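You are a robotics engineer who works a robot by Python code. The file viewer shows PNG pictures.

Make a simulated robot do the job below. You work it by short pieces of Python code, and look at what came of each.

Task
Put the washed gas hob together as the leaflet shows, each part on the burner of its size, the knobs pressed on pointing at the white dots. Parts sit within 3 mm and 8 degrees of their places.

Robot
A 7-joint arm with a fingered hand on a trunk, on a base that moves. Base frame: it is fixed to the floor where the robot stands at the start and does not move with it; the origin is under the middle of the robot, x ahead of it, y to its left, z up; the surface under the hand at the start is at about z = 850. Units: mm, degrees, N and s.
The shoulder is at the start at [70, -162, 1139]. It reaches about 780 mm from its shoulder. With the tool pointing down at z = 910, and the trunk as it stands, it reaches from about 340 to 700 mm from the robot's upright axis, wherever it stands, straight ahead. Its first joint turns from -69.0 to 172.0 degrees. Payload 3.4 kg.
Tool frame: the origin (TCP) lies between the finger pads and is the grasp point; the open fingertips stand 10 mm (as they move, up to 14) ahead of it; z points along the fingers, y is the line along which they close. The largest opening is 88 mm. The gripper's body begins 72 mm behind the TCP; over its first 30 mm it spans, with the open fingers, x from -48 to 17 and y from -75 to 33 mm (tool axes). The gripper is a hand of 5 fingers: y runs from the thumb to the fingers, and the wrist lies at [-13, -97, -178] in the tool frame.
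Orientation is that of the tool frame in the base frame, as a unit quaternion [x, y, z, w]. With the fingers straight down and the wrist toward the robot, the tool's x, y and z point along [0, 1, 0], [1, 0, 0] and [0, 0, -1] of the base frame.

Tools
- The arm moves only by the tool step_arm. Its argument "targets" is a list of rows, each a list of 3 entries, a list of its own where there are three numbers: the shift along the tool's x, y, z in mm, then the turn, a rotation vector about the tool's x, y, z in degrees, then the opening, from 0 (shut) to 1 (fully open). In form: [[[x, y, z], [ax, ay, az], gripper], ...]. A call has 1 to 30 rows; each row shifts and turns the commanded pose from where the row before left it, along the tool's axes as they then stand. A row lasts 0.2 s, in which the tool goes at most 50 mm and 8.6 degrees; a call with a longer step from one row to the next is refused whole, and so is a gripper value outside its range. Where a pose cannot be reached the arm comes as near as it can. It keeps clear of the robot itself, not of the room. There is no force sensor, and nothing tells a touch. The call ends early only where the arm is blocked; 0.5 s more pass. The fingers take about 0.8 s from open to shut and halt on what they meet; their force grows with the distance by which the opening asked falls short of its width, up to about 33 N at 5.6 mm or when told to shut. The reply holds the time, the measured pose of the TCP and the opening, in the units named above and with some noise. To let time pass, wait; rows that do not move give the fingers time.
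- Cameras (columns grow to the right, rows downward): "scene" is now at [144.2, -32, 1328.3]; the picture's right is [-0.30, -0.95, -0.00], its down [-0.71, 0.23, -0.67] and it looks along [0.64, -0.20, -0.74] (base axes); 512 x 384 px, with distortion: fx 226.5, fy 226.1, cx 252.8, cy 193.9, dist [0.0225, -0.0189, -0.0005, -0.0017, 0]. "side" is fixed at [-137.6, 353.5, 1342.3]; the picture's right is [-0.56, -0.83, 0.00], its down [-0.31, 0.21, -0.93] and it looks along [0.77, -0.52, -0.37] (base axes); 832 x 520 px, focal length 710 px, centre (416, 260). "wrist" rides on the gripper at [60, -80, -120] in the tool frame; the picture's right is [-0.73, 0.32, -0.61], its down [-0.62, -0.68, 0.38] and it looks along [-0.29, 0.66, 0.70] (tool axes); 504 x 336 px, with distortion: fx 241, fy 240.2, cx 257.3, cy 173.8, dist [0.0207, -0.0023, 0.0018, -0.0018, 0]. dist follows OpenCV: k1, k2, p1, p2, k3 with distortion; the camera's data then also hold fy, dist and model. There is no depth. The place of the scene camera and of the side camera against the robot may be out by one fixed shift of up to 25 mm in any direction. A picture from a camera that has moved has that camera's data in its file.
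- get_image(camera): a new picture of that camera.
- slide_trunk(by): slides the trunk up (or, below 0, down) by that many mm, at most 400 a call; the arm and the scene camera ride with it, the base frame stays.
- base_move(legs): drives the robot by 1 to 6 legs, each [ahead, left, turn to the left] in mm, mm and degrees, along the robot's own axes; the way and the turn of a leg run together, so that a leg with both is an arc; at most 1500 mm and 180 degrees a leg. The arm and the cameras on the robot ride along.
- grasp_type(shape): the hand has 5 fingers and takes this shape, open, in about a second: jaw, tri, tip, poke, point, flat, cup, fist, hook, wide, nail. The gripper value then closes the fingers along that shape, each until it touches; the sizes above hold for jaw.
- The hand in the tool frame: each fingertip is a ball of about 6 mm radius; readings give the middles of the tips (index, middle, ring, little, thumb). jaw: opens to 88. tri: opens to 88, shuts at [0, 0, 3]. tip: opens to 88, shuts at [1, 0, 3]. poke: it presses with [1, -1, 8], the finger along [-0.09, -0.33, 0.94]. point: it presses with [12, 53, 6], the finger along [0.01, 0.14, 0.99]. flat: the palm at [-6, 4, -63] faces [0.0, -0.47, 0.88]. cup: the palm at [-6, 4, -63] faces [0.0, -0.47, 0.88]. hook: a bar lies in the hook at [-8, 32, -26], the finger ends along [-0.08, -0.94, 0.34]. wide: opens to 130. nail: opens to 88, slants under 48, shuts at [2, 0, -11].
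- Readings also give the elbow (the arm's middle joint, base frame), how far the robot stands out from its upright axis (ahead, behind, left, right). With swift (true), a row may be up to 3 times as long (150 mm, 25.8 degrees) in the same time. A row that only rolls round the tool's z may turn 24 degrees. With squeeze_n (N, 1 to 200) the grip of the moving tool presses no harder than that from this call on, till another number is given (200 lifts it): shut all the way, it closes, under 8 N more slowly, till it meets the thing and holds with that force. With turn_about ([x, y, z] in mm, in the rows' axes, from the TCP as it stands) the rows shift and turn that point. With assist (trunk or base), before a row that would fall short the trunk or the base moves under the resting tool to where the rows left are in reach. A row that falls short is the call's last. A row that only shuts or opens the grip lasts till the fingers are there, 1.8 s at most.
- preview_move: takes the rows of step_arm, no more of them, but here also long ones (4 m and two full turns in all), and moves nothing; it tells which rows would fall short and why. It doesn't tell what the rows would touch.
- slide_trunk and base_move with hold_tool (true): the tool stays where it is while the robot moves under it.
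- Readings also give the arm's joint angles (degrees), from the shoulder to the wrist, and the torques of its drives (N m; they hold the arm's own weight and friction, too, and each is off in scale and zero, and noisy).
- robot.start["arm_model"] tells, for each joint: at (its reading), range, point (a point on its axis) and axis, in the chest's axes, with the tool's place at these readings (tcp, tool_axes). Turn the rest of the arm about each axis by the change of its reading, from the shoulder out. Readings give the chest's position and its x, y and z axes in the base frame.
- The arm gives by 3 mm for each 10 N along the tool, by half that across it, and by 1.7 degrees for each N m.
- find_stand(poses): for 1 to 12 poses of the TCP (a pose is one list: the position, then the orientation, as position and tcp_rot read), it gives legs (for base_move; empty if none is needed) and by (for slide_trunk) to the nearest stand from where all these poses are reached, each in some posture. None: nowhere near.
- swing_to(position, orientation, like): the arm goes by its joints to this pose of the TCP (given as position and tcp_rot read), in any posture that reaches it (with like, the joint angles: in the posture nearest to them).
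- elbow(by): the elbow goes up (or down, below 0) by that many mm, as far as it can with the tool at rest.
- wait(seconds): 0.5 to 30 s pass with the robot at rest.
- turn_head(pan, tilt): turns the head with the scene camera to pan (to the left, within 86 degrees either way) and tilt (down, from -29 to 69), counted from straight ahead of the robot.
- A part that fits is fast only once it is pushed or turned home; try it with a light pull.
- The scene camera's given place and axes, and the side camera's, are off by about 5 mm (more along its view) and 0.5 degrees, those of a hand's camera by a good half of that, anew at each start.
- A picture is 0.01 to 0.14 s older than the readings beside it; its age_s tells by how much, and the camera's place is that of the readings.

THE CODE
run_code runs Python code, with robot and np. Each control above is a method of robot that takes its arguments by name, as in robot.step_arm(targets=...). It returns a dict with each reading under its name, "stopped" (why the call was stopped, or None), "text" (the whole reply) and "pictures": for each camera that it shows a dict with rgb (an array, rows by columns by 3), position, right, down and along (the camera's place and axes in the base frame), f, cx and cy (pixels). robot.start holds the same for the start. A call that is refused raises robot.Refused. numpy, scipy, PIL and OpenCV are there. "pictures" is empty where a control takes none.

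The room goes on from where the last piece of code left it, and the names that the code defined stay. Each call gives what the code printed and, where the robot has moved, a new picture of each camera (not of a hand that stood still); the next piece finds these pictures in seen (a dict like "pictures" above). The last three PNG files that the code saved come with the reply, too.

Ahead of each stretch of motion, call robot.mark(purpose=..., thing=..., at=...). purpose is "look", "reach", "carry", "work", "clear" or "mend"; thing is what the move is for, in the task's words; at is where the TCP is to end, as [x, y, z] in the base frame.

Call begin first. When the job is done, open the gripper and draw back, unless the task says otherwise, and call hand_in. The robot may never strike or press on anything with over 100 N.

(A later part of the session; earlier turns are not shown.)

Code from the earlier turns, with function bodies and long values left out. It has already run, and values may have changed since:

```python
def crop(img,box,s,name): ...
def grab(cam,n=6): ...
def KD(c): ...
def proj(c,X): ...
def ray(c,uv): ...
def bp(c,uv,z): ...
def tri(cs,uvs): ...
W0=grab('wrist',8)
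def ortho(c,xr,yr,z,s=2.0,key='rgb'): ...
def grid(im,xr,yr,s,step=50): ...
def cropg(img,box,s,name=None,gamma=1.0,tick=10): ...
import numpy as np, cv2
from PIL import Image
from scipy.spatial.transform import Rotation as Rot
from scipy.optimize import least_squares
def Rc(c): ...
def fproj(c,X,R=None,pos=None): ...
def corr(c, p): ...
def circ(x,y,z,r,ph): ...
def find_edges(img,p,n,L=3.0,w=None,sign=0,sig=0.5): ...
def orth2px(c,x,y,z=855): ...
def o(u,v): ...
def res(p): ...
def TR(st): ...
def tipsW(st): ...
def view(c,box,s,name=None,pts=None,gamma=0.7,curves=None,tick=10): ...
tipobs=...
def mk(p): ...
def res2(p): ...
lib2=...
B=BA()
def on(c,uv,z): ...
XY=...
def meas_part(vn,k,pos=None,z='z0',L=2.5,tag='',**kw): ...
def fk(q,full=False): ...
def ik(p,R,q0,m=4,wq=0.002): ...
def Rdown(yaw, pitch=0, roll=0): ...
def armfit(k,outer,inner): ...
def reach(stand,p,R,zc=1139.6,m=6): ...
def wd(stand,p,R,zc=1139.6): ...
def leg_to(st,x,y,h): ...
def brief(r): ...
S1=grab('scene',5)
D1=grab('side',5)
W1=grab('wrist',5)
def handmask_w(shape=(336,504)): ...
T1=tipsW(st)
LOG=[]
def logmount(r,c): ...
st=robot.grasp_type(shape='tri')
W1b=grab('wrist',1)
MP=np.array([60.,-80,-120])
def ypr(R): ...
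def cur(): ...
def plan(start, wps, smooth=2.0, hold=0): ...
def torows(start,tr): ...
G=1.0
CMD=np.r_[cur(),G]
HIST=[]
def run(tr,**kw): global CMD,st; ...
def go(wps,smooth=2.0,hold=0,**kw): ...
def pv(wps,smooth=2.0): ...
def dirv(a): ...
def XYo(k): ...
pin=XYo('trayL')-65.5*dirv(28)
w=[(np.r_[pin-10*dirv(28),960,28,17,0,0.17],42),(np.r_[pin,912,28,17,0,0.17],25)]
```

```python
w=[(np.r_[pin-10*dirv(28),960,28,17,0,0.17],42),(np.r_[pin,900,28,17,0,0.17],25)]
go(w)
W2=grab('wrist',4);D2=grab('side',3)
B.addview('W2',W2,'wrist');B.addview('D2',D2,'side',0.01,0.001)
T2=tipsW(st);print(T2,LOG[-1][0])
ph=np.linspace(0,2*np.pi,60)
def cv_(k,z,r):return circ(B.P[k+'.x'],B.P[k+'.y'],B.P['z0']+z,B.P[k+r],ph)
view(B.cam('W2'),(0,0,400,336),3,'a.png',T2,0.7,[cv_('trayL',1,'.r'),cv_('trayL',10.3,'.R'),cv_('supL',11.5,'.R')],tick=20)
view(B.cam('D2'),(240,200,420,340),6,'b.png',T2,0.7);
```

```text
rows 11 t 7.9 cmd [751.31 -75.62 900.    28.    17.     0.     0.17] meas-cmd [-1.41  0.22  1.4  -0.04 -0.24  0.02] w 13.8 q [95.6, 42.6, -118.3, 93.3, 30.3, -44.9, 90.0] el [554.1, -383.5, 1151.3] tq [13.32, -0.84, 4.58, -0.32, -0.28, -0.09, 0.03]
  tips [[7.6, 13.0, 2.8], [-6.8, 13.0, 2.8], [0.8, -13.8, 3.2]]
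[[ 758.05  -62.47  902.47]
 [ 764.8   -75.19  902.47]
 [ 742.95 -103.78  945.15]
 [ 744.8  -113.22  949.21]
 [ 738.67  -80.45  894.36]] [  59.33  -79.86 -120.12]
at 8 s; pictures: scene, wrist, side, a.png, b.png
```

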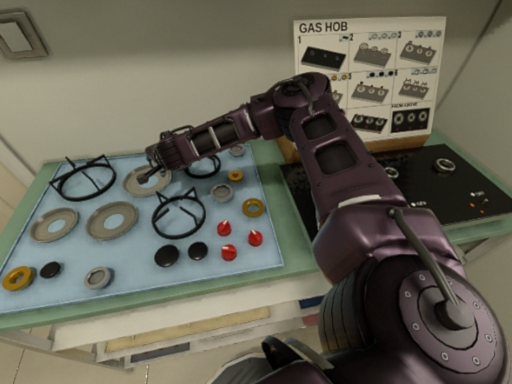

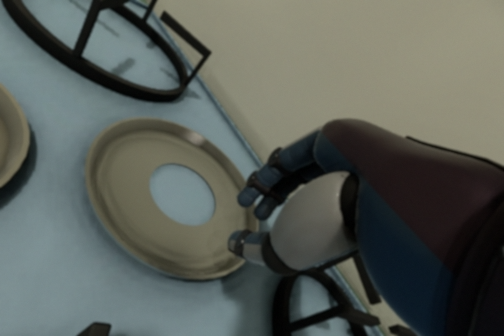

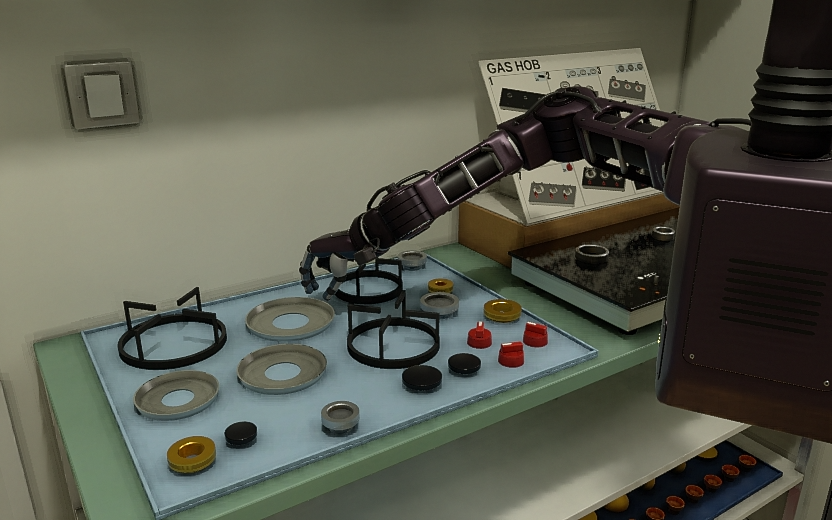

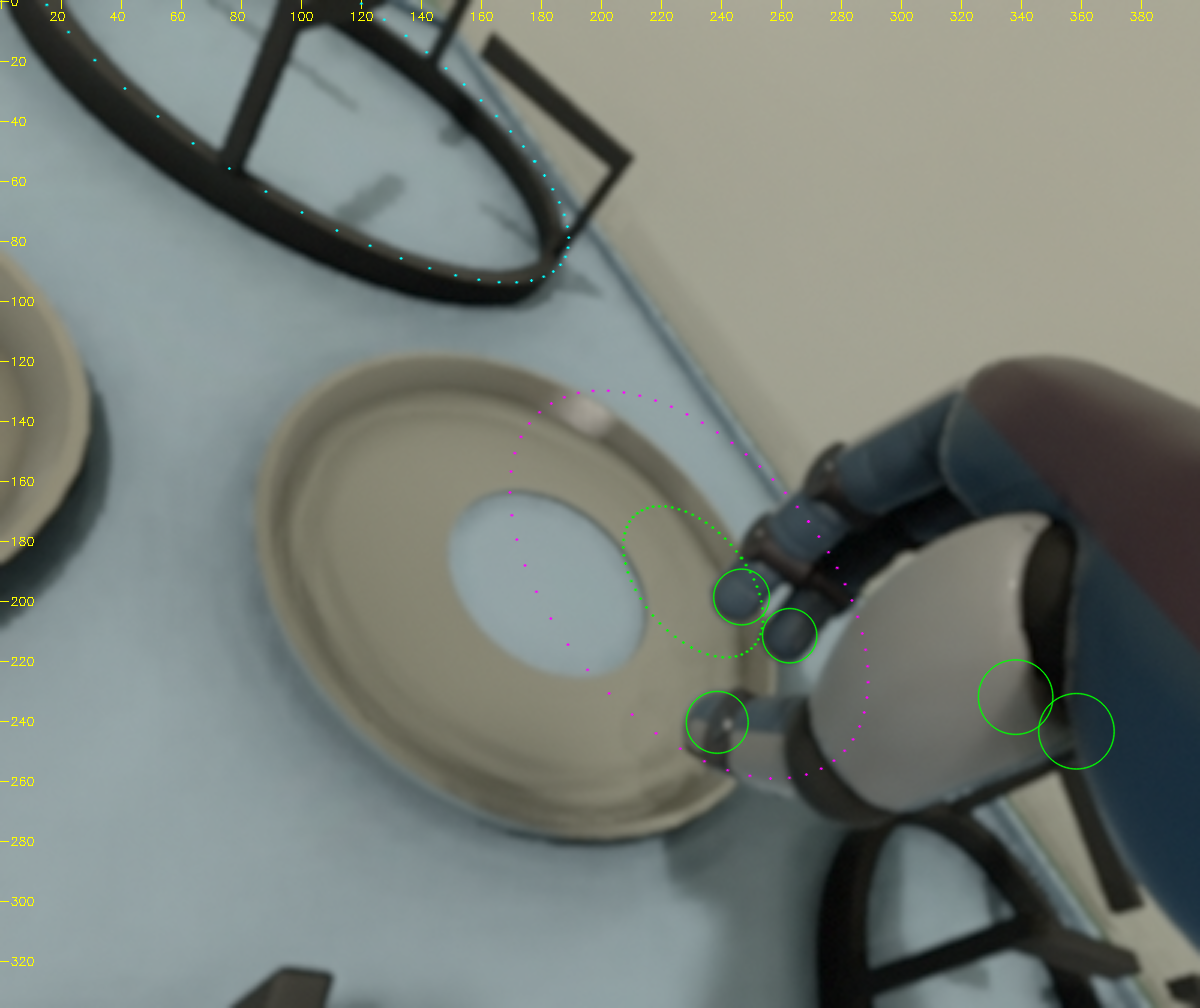

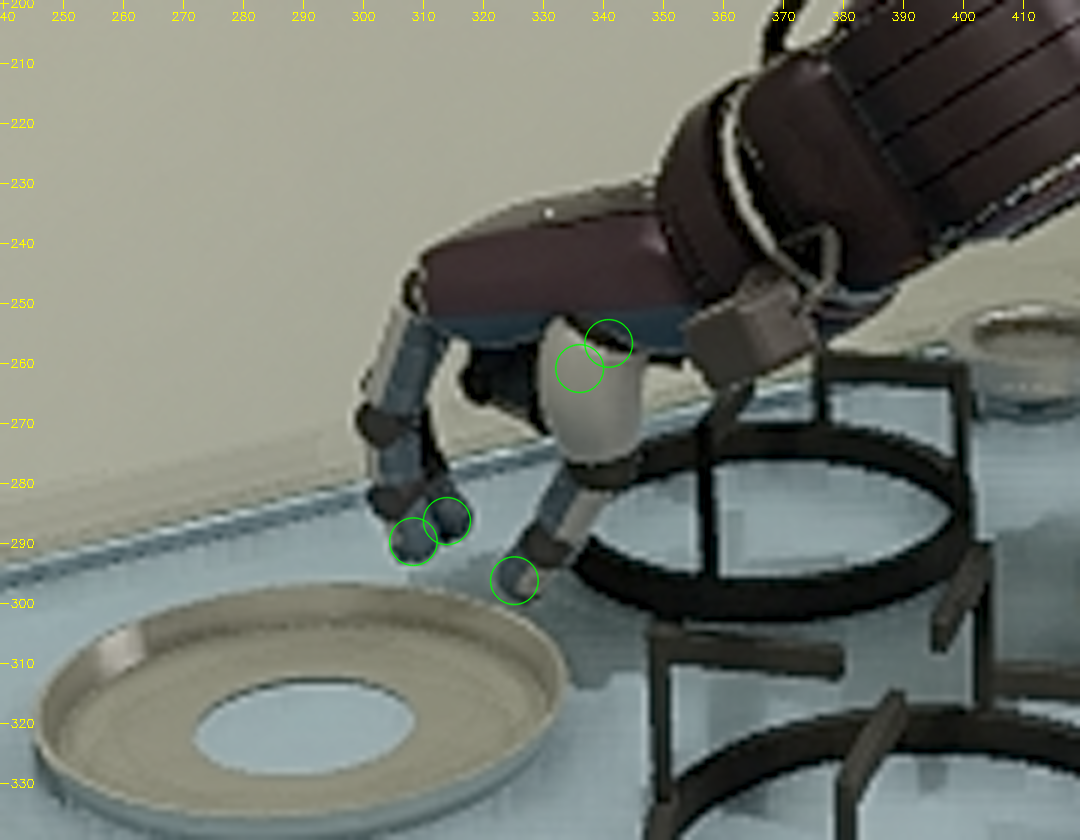

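```python
def relocate(k,xy,tag):
    # keep old observations tied to the old place
    for s_ in 'xy':
        o,n=f'{k}.{s_}',f'{k}@{tag}.{s_}'
        B.P[n]=B.P[o];B.pr[n]=B.pr[o]
        for f in B.F.values(): f['spec']=[n if (isinstance(e,str) and e==o) else e for e in f['spec']]
    B.add(k+'.x',xy[0],30);B.add(k+'.y',xy[1],30)
a=bp(B.cam('W2'),(182,194.5),858)[0];b=bp(B.cam('D2'),(290.3,320.5),858)[0];print(a,b)
relocate('trayL',a[:2],'old')
m=np.zeros((336,504),np.uint8);cv2.fillPoly(m,[np.array([(232,190),(270,145),(320,115),(504,120),(504,336),(380,336),(350,262),(295,275),(222,262)])],1);B.V['W2']['mask']=m>0
for L in(6,3,2,1.5):
    for k in('trayL','supL','trayM','supS'): meas_part('W2',k,L=L)
    meas_part('D2','trayL',L=min(L,3))
    B.solve(it=4)
for j,(uv) in enumerate([(308.3,289.5),(314,286),(325.3,296)]):
    B.point('D2',f'tip{j}',[[float(T2[[0,1,4][j],i]),f'tipoff{i}'] for i in range(3)],uv,0.5)
for j,(uv) in enumerate([(245.7,198.7),(262.3,211.7)]):
    B.point('W2',f'tip{j}',[[float(T2[j,i]),f'tipoff{i}'] for i in range(3)],uv,0.8)
B.solve()
B.pp('side','wrist','vW2','z0','tipoff');B.pp('trayL','ht','supL')
B.show('W2',(0,0,400,336),3,'a.png')
d=np.abs(D2['rgbf']-D1['rgbf']).sum(2)
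Image.fromarray(np.clip(d*2,0,255).astype(np.uint8)).save('b.png')
print(W2['position'],st['position'],st['pictures'].keys())
```

```text
[756.83 -30.43 858.  ] [761.77 -31.12 858.  ]
mean |r|/sig 0.6 5759
mean |r|/sig 0.59 5767
mean |r|/sig 0.59 5769
mean |r|/sig 0.59 5766
mean |r|/sig 0.59 5776
side.0=0.24(2.93) side.1=0.03(2.93) side.2=-0.60(4.71) side.3=0.06(0.03) side.4=0.03(0.08) side.5=0.14(0.03) wrist.0=0.67(1.09) wrist.1=-0.72(1.10) wrist.2=6.3(1.1) wrist.3=-0.03(0.06) wrist.4=0.01(0.05) wrist.5=-0.17(0.06) side.s0=-6.7(4.3) side.s1=-1.7(3.9) side.s2=1.1(3.4) tipoff0=0.10(1.14) tipoff1=0.33(1.12) tipoff2=0.61(0.99) z0=857.3(1.1) vW2.0=0.13(0.19) vW2.1=0.03(0.19) vW2.2=-0.02(0.19) vW2.3=-0.01(0.03) vW2.4=0.02(0.03) vW2.5=0.01(0.03)
ht=10.3(0.1) trayL.x=761.5(1.1) trayL.y=-29.6(1.1) trayL.R=66.5(0.1) trayL.r=27.3(0.1) supL.x=792.7(1.1) supL.y=137.3(1.1) supL.R=73.1(0.1) supL.r=68.0(0.1) trayL@old.x=809.7(1.0) trayL@old.y=-44.0(1.1)
[623.9 -75.2 992.6] [749.9, -75.4, 901.4] dict_keys([])
at 8 s; pictures: a.png, b.png
```

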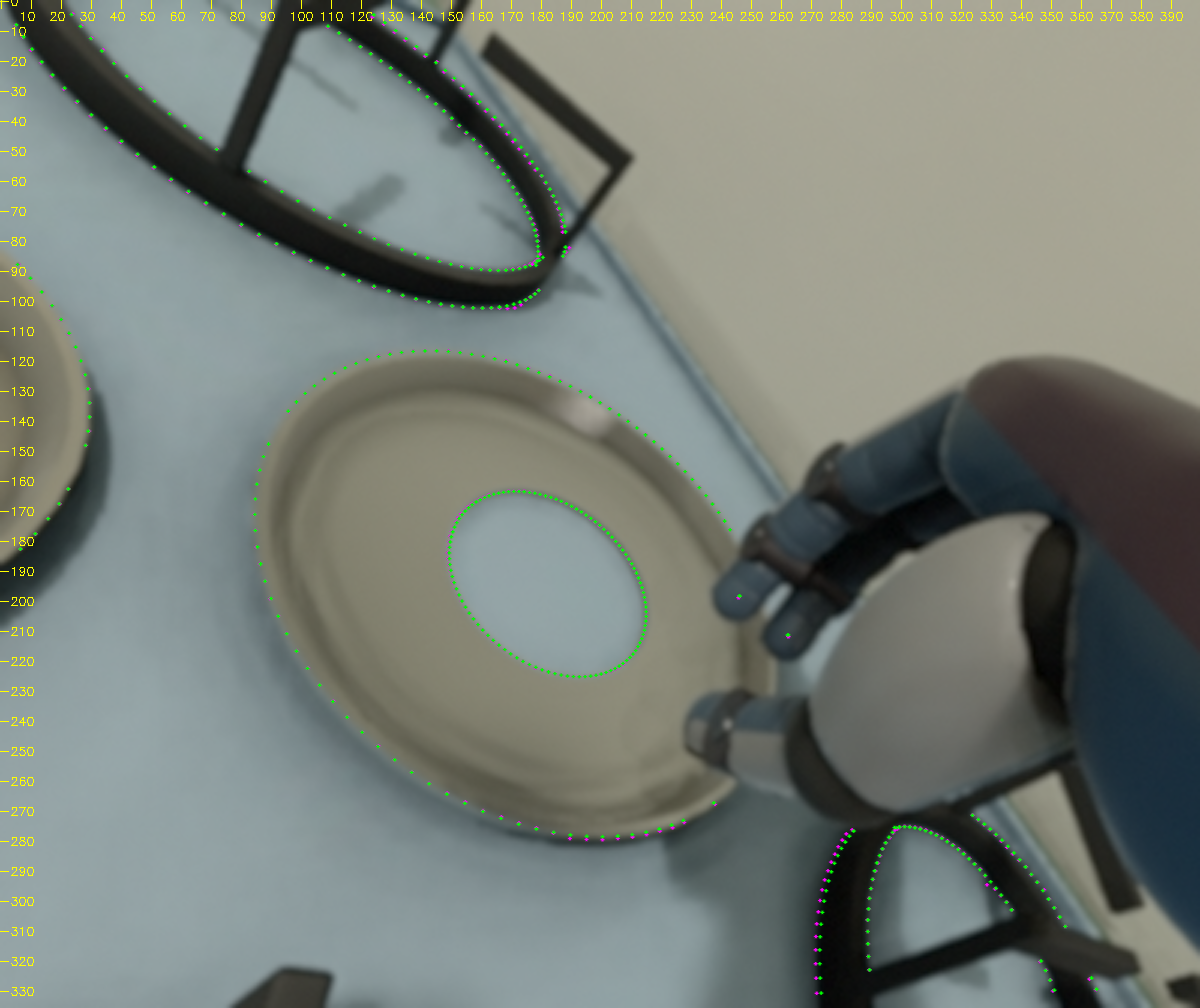

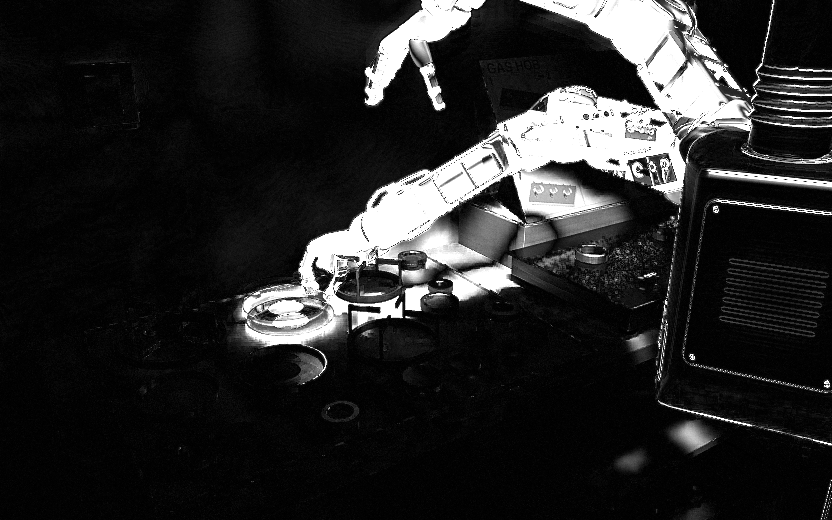

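```python
logmount(st,W2);print(LOG[-1][0])
c=B.cam('W2');x,y=XYo('trayL');z0=B.P['z0']
cs=[circ(x,y,z0+1.2,r,np.linspace(0,2*np.pi,150)) for r in(56,59,62)]
view(c,(80,105,200,215),9,'a.png',None,0.9,cs)
view(c,(130,215,260,295),9,'b.png',None,0.9,[circ(x,y,z0+z,r,np.linspace(0,2*np.pi,100)) for z,r in((0,63.4),(10.3,66.5),(10.3,64.5))])
view(B.cam('D2'),(240,290,340,345),12,'c.png',[B.cam('W2')['position']],0.9,[circ(x,y,z0+z,r,np.linspace(0,2*np.pi,100)) for z,r in((0,63.4),(1.2,62),(10.3,66.5))])
print(fproj(B.cam('D2'),B.cam('W2')['position']))
```

```text
[  59.27  -80.19 -119.38]
[[355.88 260.13]]
at 8 s; pictures: a.png, b.png, c.png
```

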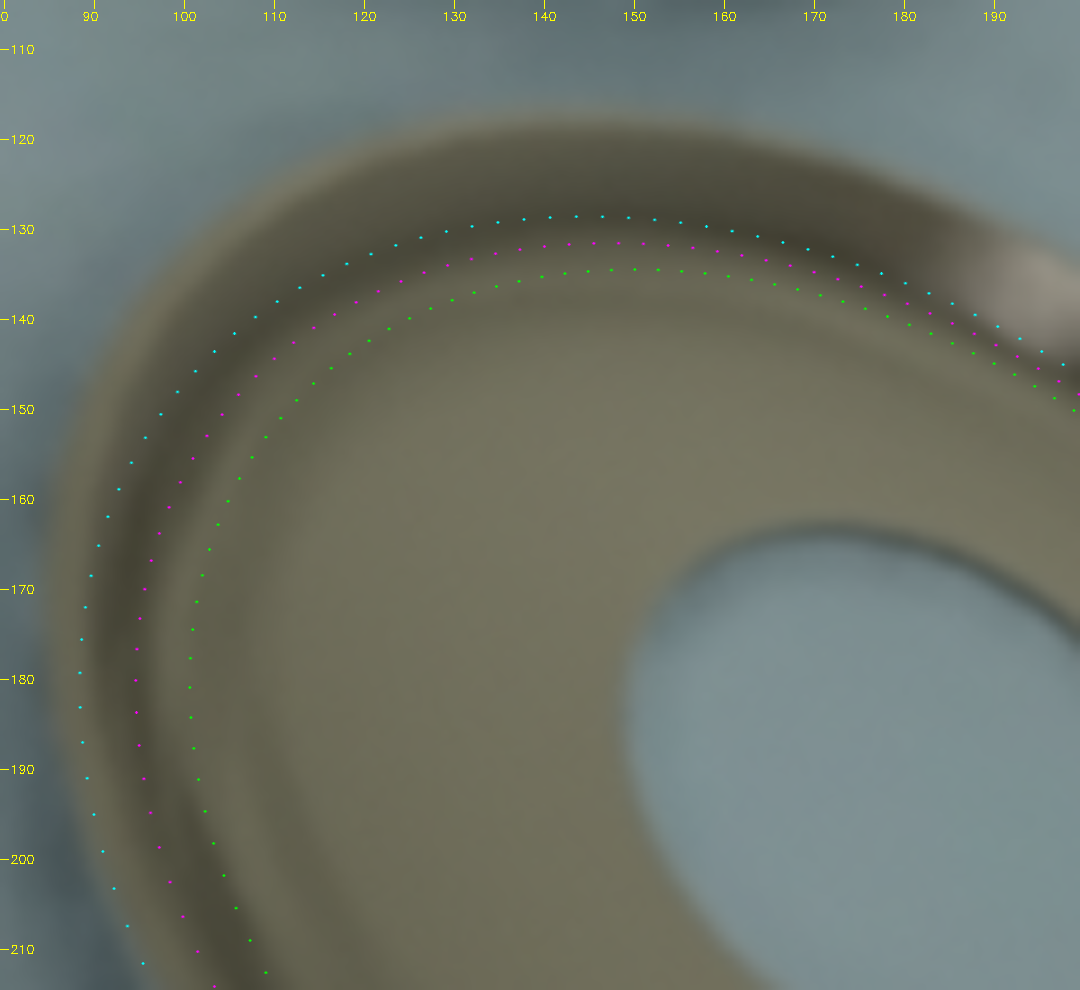

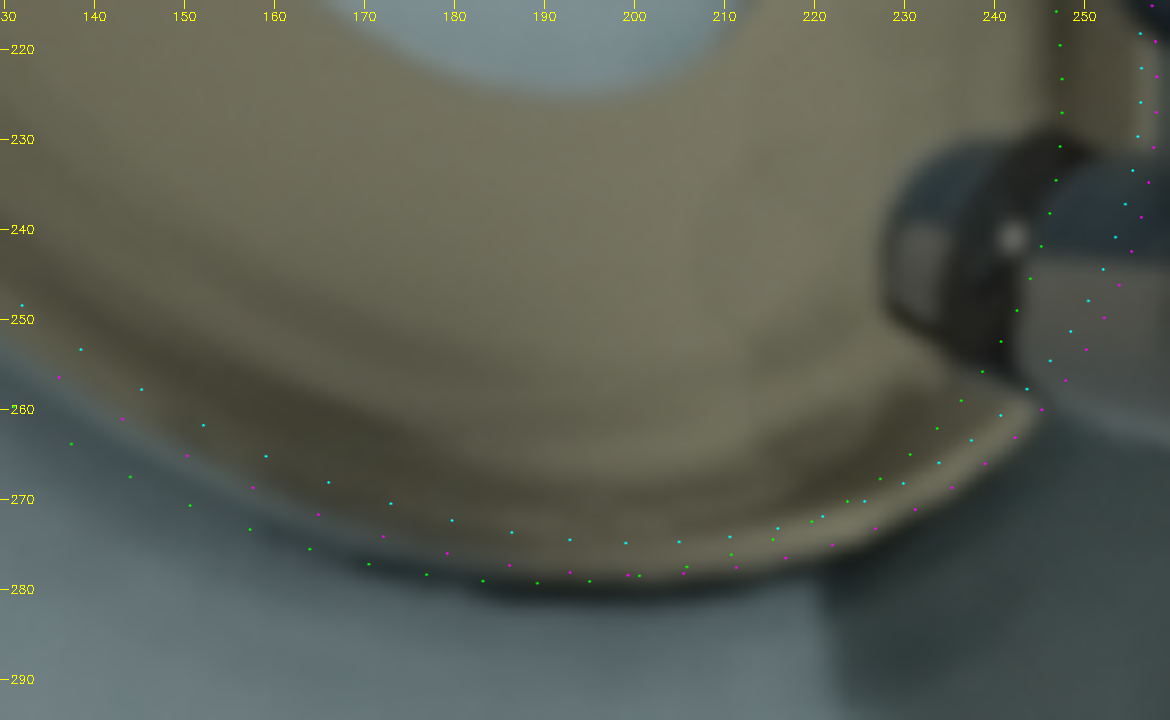

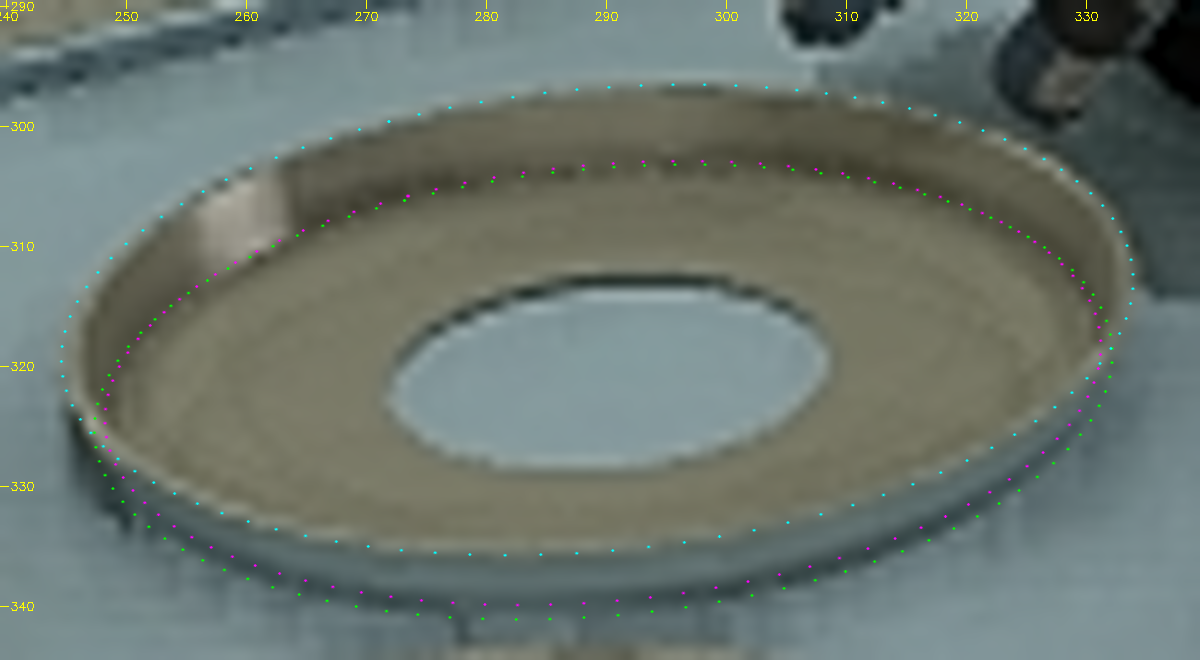

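```python
def tcp_from_cam(c):
    Rm=Rot.from_matrix(np.array([b for a,b in LOG])).mean().as_matrix()
    R=Rc(c).T@Rm.T
    return c['position']-R@MP,R
def est(c):
    p,R=tcp_from_cam(c);return np.r_[p,ypr(R)]
OFF=np.r_[est(W2)-CMD[:6],0];print(OFF)
OFF[3:]=0
pin=XYo('trayL')-65.1*dirv(48)
robot.mark(purpose='reach',thing='large drip tray',at=[float(pin[0]),float(pin[1]),868])
go([(np.r_[pin,894,48,20,0,0.17]-OFF,25),(np.r_[pin,872,48,20,0,0.17]-OFF,12)],smooth=1.5)
W3=grab('wrist',3);D3=grab('side',3);logmount(st,W3);print(LOG[-1][0],est(W3),pin)
T3=tipsW(st)
B.addview('W3',W3,'wrist');B.V['W3']['mask']=B.V['W2']['mask']
for L in(4,2,1.5):
    for k in('trayL','supL','trayM'): meas_part('W3',k,L=L)
    B.solve(it=3)
B.pp('wrist','z0','trayL.','vW3')
B.show('W3',(0,0,400,336),3,'a.png')
view(B.fix(D3,'side'),(270,230,420,370),7,'b.png',T3[[0,1,4]],0.7);
```

```text
[-1.03 -0.33  0.8  -0.09 -0.16  0.11  0.  ]
rows 6 t 9.6 cmd [719.02 -77.66 871.2   48.    20.     0.     0.17] meas-cmd [-0.92  2.16 -0.2  -0.01  0.09  0.06] w 13.8 q [89.2, 49.5, -116.1, 96.3, 17.5, -26.5, 83.8] el [545.5, -419.4, 1125.0] tq [11.57, -0.13, 4.77, 0.31, -0.27, 0.0, 0.1]
  tips [[7.6, 13.0, 2.8], [-6.8, 13.0, 2.8], [0.8, -13.8, 3.2]]
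[  58.58  -81.53 -120.9 ] [717.99 -77.86 871.26  47.92  20.08   0.1 ] [717.99 -77.99]
mean |r|/sig 0.6 6215
mean |r|/sig 0.59 6212
mean |r|/sig 0.59 6213
wrist.0=1.4(1.0) wrist.1=-0.45(0.76) wrist.2=7.6(0.8) wrist.3=-0.05(0.06) wrist.4=0.01(0.05) wrist.5=-0.13(0.05) z0=856.3(1.0) trayL.x=763.1(0.7) trayL.y=-30.0(0.7) trayL.R=66.6(0.1) trayL.r=27.3(0.1) vW3.0=0.27(0.17) vW3.1=-0.27(0.18) vW3.2=-0.10(0.19) vW3.3=0.01(0.03) vW3.4=0.02(0.03) vW3.5=0.02(0.03)
at 10 s; pictures: scene, wrist, side, a.png, b.png
```

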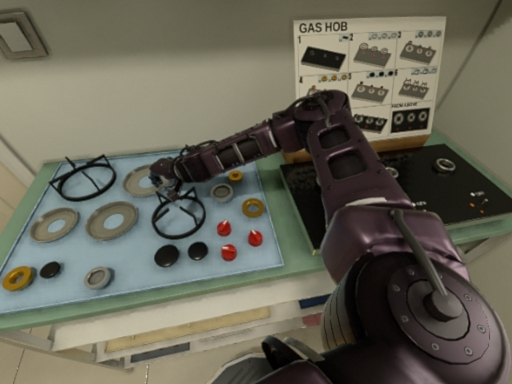

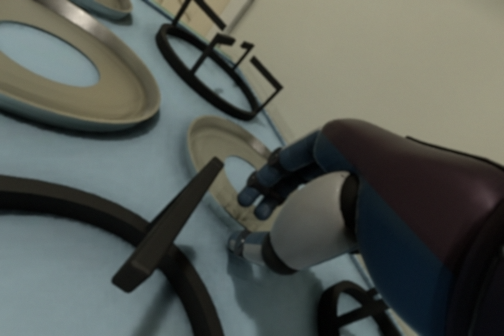

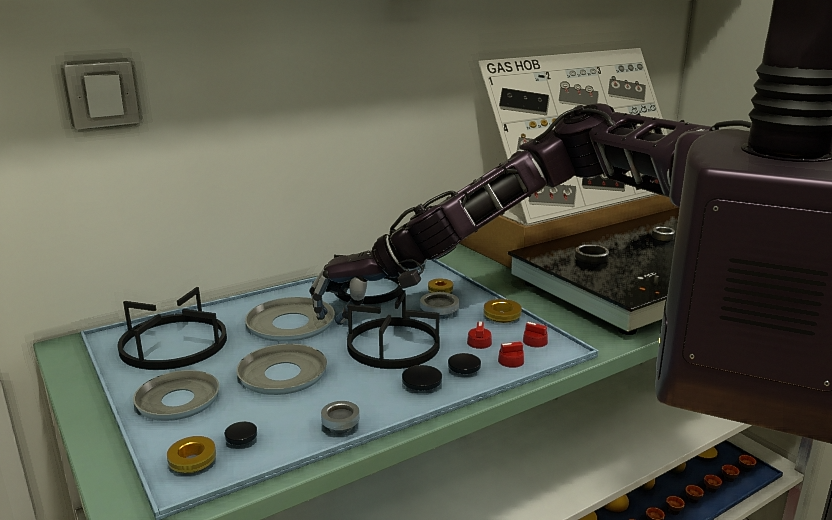

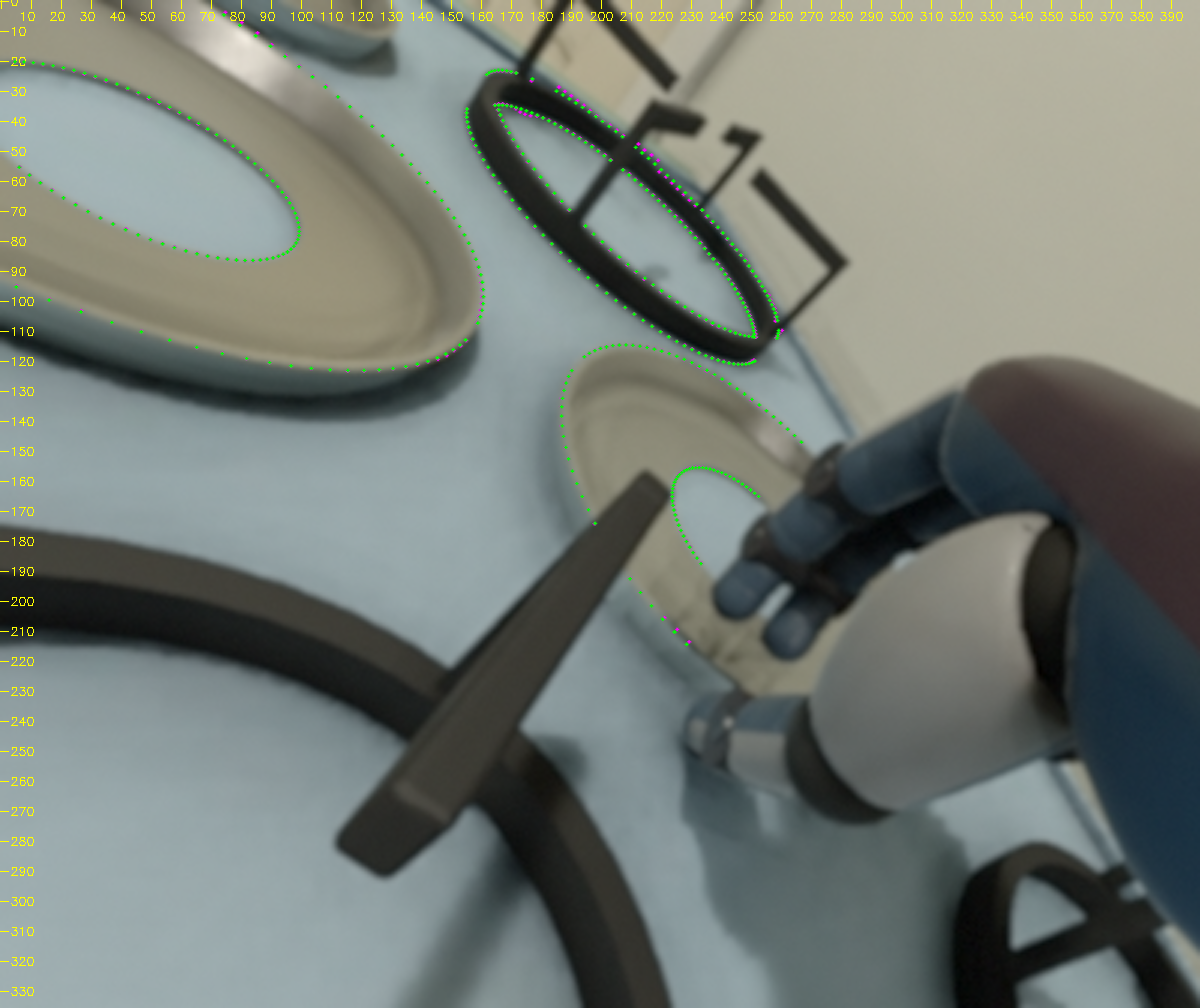

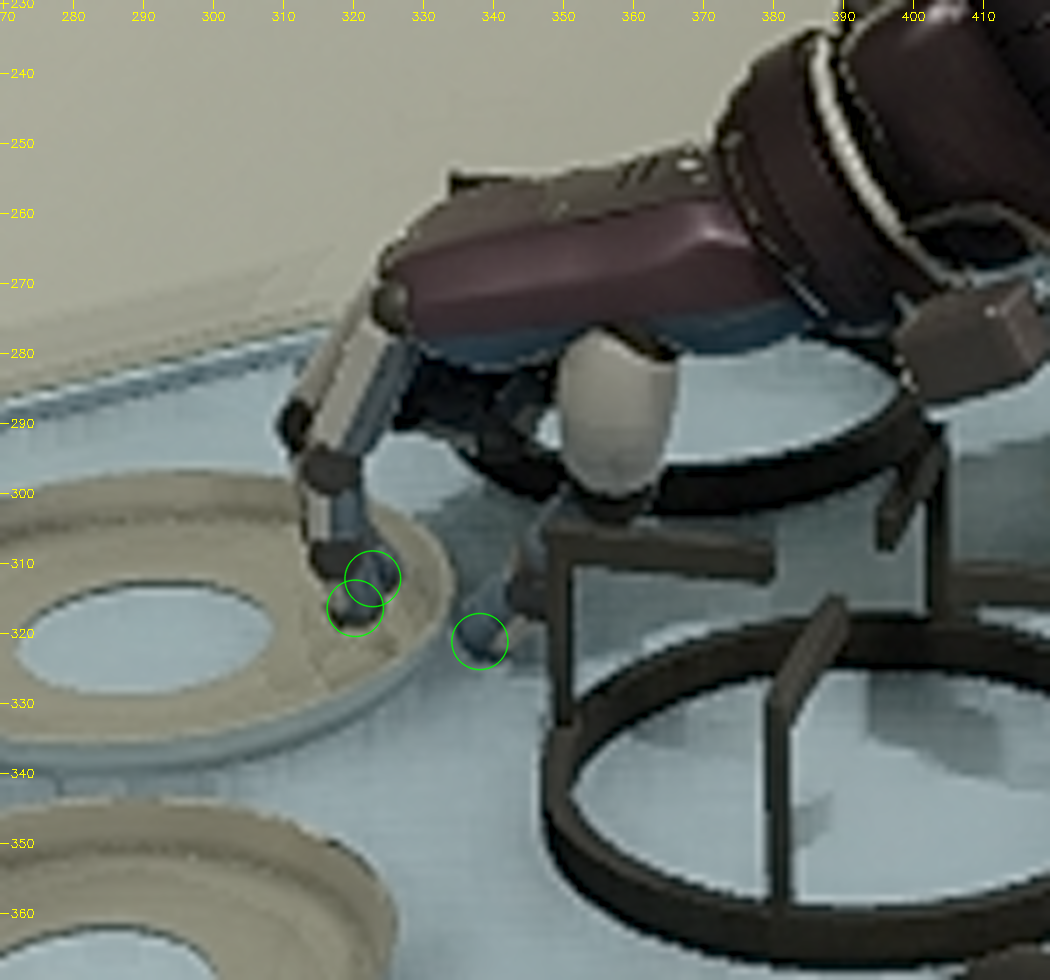

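```python
lib3=lib2.replace("for i in range(3)])\n    def _cam","for i in range(3)]+[s.P.get(f'{t}.f',0)])\n    def _cam")
lib3=lib3.replace("o['position']=o['position']+p[6:9];return o","o['position']=o['position']+p[6:9];o['f']=c['f']*(1+p[9]/100);o['fy']=c.get('fy',c['f'])*(1+p[9]/100);return o")
lib3=lib3.replace("[s.P.get(f'{typ}.s{i}',0) for i in range(3)]))","[s.P.get(f'{typ}.s{i}',0) for i in range(3)]+[s.P.get(f'{typ}.f',0)]))")
lib3=lib3.replace("np.r_[np.zeros((1,9)),np.eye(9)]","np.r_[np.zeros((1,10)),np.eye(10)]").replace("for j in range(9):","for j in range(10):").replace("else [f'{t}.s{j-6}'])","else [f'{t}.s{j-6}' if j<9 else f'{t}.f'])")
open('lib2.py','w').write(lib3);old=B;exec(lib3);B=BA();B.__dict__.update(old.__dict__)
B.add('wrist.f',0,0.5)
def tipsC(c,r):
    p,R=tcp_from_cam(c);return p+np.array(r['fingertips'])@R.T
def settips(vn,Tw,uvs,sig):
    for j,uv in uvs.items(): B.point(vn,f'tip{j}',[[float(Tw[j,i]),f'tipoff{i}'] for i in range(3)],uv,sig)
for key in [k for k in B.F if k[1].startswith('tip')]:B.F.pop(key)
for i in range(3):B.pr[f'tipoff{i}']=(0,0.3)
T0c=tipsC(W0,robot.start);T2c=tipsC(W2,HIST[0][1]);T3c=tipsC(W3,st)
for vn,t in zip(('S0','D0','W0'),tipobs):settips(vn,T0c,dict(enumerate(t)),0.8)
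settips('D2',T2c,{0:(308.3,289.5),1:(314,286),4:(325.3,296)},0.5)
for vn,Tw in(('W2',T2c),('W3',T3c)):settips(vn,Tw,{0:(245.7,198.7),1:(262.3,211.7)},0.8)
B.addview('D3',D3,'side',0.01,0.001)
B.pr['wrist.2']=(0,5)
B.solve();B.pp('wrist','side','z0','trayL.','vW')
view(B.cam('D3'),(305,295,355,335),22,'a.png',T3c[[0,1,4]],0.6)
view(B.cam('W3'),(215,175,295,265),11,'b.png',T3c[[0,1,4]],0.5);print(T3c[[0,1,4]])
view(B.cam('D2'),(295,270,345,310),22,'c.png',T2c[[0,1,4]],0.6);
```

```text
mean |r|/sig 0.59 6217
side.0=0.24(2.93) side.1=0.06(2.93) side.2=-0.80(4.71) side.3=0.04(0.03) side.4=0.07(0.08) side.5=0.14(0.03) wrist.0=0.95(0.40) wrist.1=0.26(0.42) wrist.2=7.1(0.6) wrist.3=-0.05(0.06) wrist.4=0.01(0.05) wrist.5=-0.13(0.05) side.s0=-8.2(4.2) side.s1=-0.82(3.76) side.s2=1.2(3.3) vW0.0=0.64(0.48) vW0.1=-0.20(0.47) vW0.2=-0.74(0.46) vW0.3=-0.02(0.05) vW0.4=-0.05(0.07) vW0.5=-0.03(0.04) z0=855.6(0.4) trayL.x=762.6(0.5) trayL.y=-30.4(0.4) trayL.R=66.7(0.1) trayL.r=27.3(0.1) vW1.0=-0.02(0.18) vW1.1=-0.02(0.18) vW1.2=-0.03(0.19) vW1.3=0.01(0.03) vW1.4=-0.01(0.03) vW1.5=-0.02(0.03) vW2.0=-0.11(0.16) vW2.1=0.34(0.15) vW2.2=0.20(0.17) vW2.3=-0.02(0.03) vW2.4=0.00(0.03) vW2.5=-0.00(0.02) vW3.0=0.13(0.16) vW3.1=-0.31(0.16) vW3.2=-0.15(0.17) vW3.3=0.02(0.03) vW3.4=0.01(0.03) vW3.5=0.02(0.03) wrist.f=-0.05(0.13)
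[[721.18 -62.99 873.11]
 [731.86 -72.64 873.08]
 [709.43 -86.11 863.52]]
at 10 s; pictures: a.png, b.png, c.png
```

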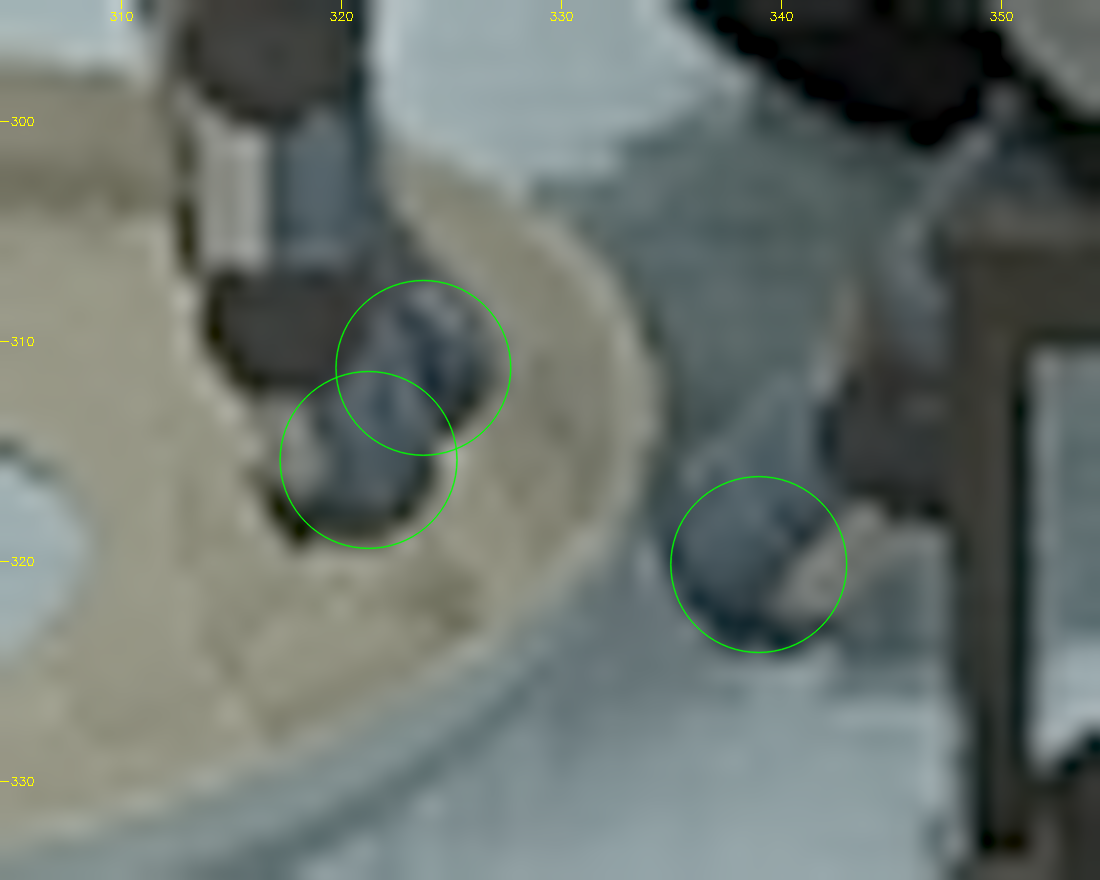

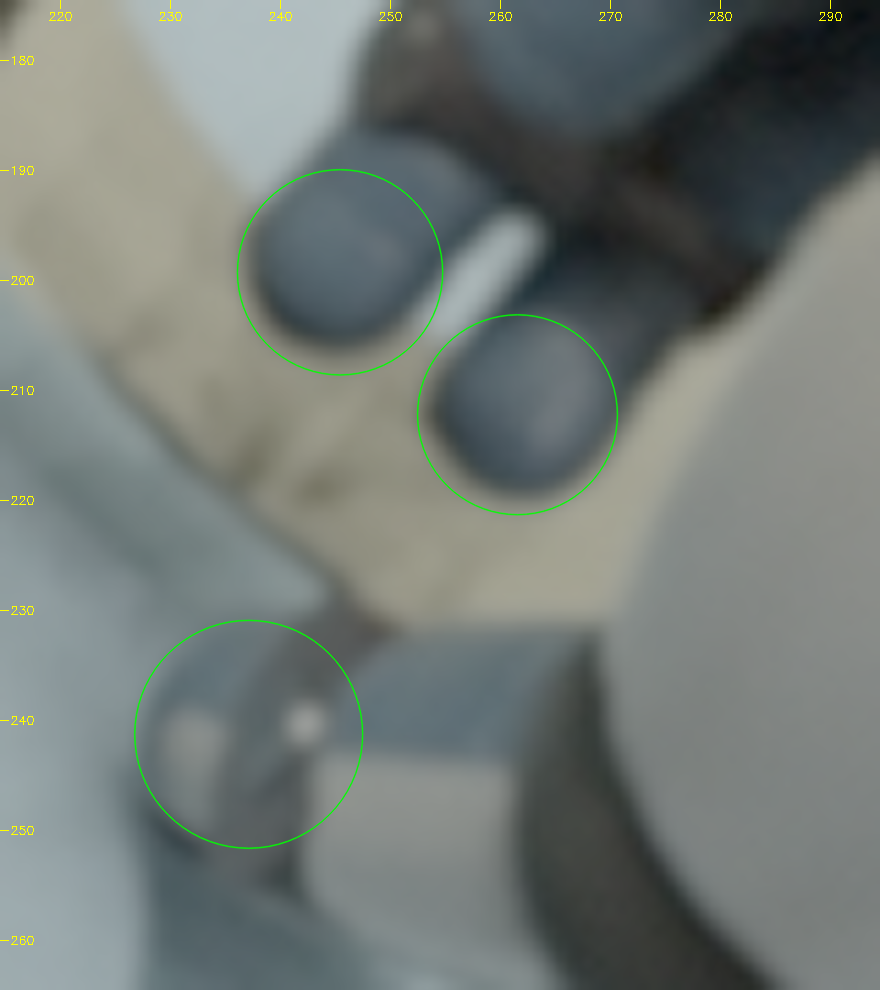

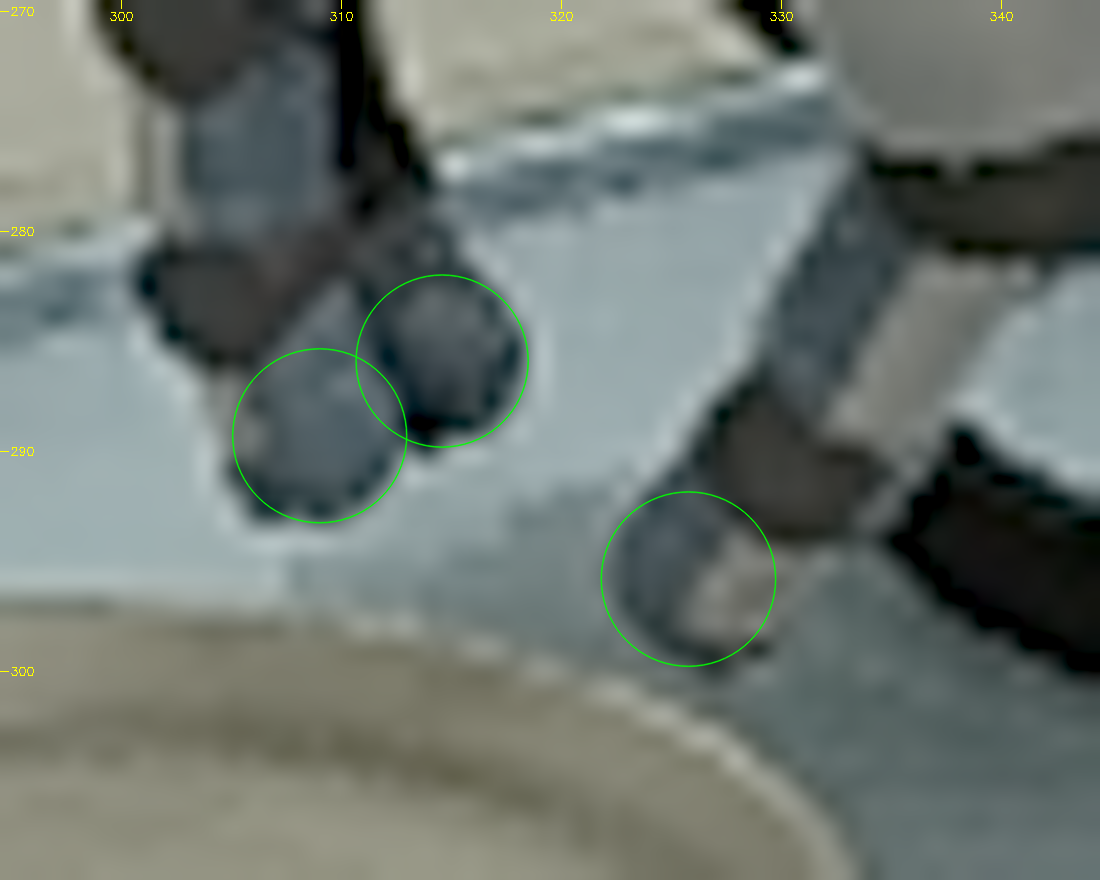

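```python
OFF=np.r_[est(W3)[:3]-CMD[:3],0,0,0,0];print(OFF)
pin=XYo('trayL')-65.1*dirv(48);z0=B.P['z0']
tr=np.array([np.r_[pin,z0+13.2,48,20,0,0.17],np.r_[pin,z0+11.9,48,20,0,0.09],np.r_[pin,z0+10.6,48,20,0,0.02],np.r_[pin,z0+10.6,48,20,0,0],np.r_[pin,z0+10.6,48,20,0,0]])-OFF
run(tr)
W4=grab('wrist',2);print(est(W4))
view(B.fix(W4,'wrist'),(160,100,320,280),6,'a.png',tipsC(W4,st)[[0,1,4]],0.6,[cv_('trayL',1,'.r'),cv_('trayL',10.3,'.R')])
D4=grab('side',2)
view(B.fix(D4,'side'),(240,280,360,345),10,'b.png',tipsC(W4,st)[[0,1,4]],0.6,[cv_('trayL',1,'.r'),cv_('trayL',10.3,'.R')]);
```

```text
[-1.03 -0.2   0.06  0.    0.    0.    0.  ]
rows 5 t 11.5 cmd [720.06 -78.56 866.15  48.    20.     0.     0.  ] meas-cmd [-1.16  2.26 -0.05 -0.23 -0.03  0.06] w 3.7 q [88.1, 49.5, -115.5, 95.6, 16.6, -26.1, 84.1] el [548.6, -419.7, 1118.2] tq [11.76, -0.09, 4.7, 0.07, -0.16, -0.01, 0.07]
  tips [[7.7, 6.2, 1.6], [-8.0, 6.6, 2.4], [0.1, -3.5, 0.5]]
[719.91 -76.83 867.06  47.86  20.1    0.14]
at 11 s; pictures: scene, wrist, side, a.png, b.png
```

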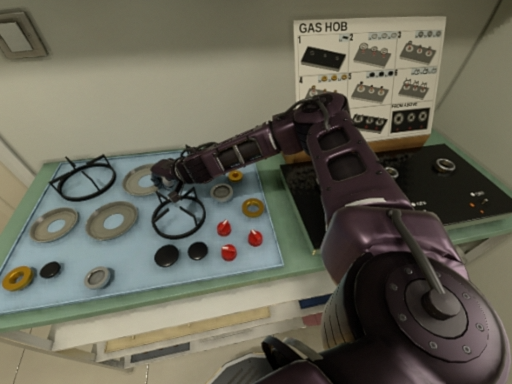

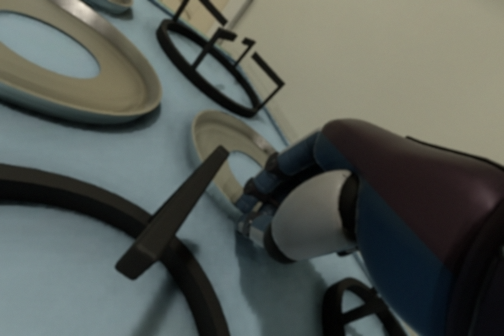

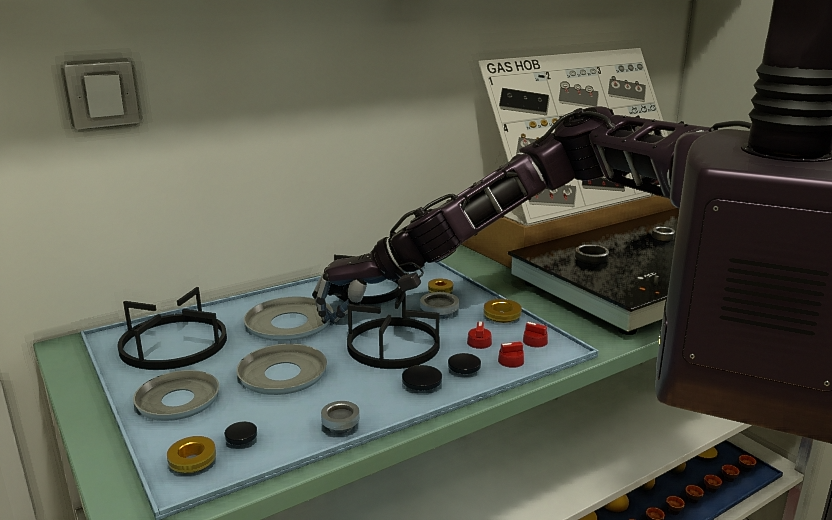

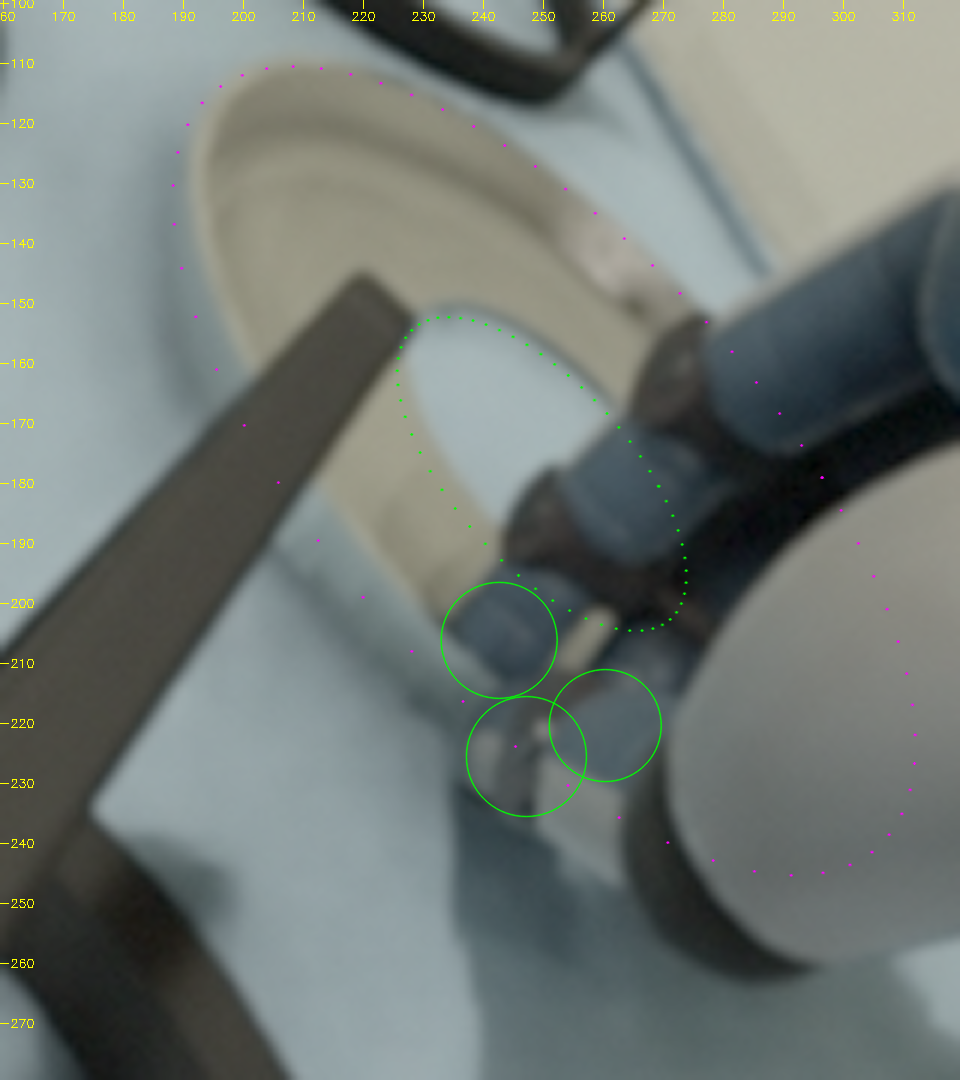

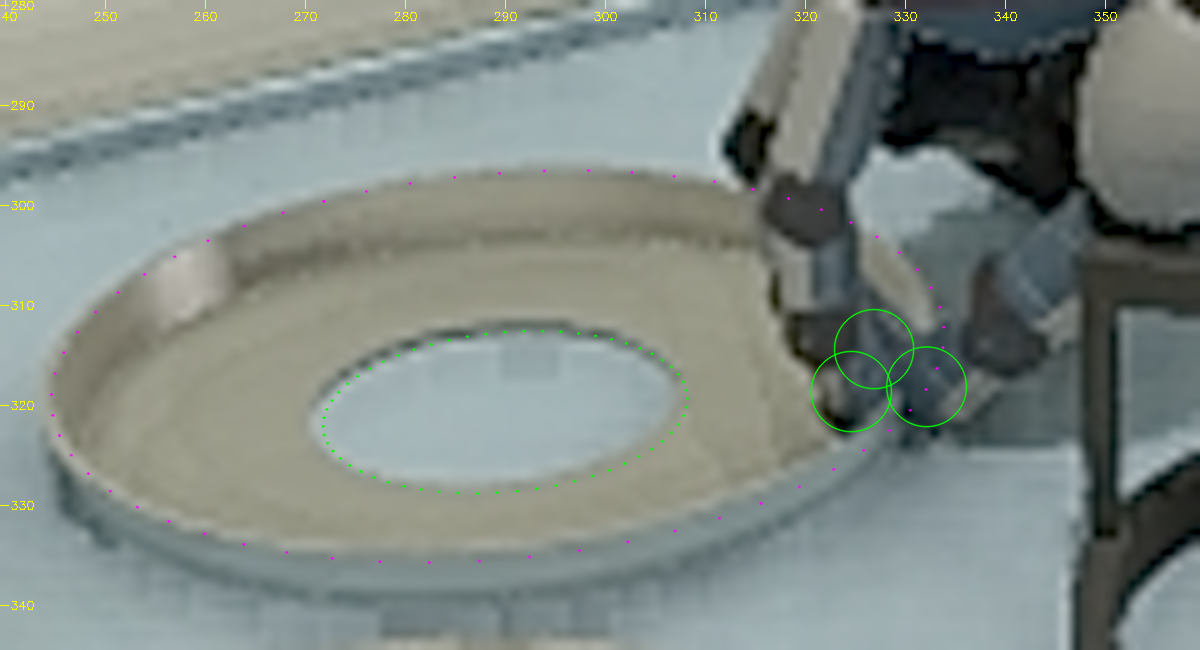

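```python
robot.mark(purpose='carry',thing='large drip tray',at=[532,-495,918])
a=CMD.copy();a[2]+=12;b=CMD.copy();b[2]+=45
go([(a,7),(b,16)],smooth=1.5)
W5=grab('wrist',3);print(est(W5));D5=grab('side',3)
view(B.fix(W5,'wrist'),(160,100,320,280),6,'a.png',tipsC(W5,st)[[0,1,4]],0.6)
view(B.fix(D5,'side'),(235,250,365,345),10,'b.png',tipsC(W5,st)[[0,1,4]],0.6);
```

```text
rows 6 t 13.2 cmd [720.06 -78.56 911.15  48.    20.     0.     0.  ] meas-cmd [-0.26  2.36  1.65 -0.21  0.04  0.21] w 0.1 q [99.6, 49.8, -122.3, 99.5, 25.4, -26.6, 81.6] el [546.3, -419.8, 1157.8] tq [11.64, -2.23, 4.64, -0.6, -0.18, 0.09, 0.06]
  tips [[6.3, 0.7, 1.1], [-8.3, -4.9, -3.5], [0.9, 10.0, -4.7]]
[720.15 -76.97 910.89  47.8   20.04   0.19]
at 13 s; pictures: scene, wrist, side, a.png, b.png
```

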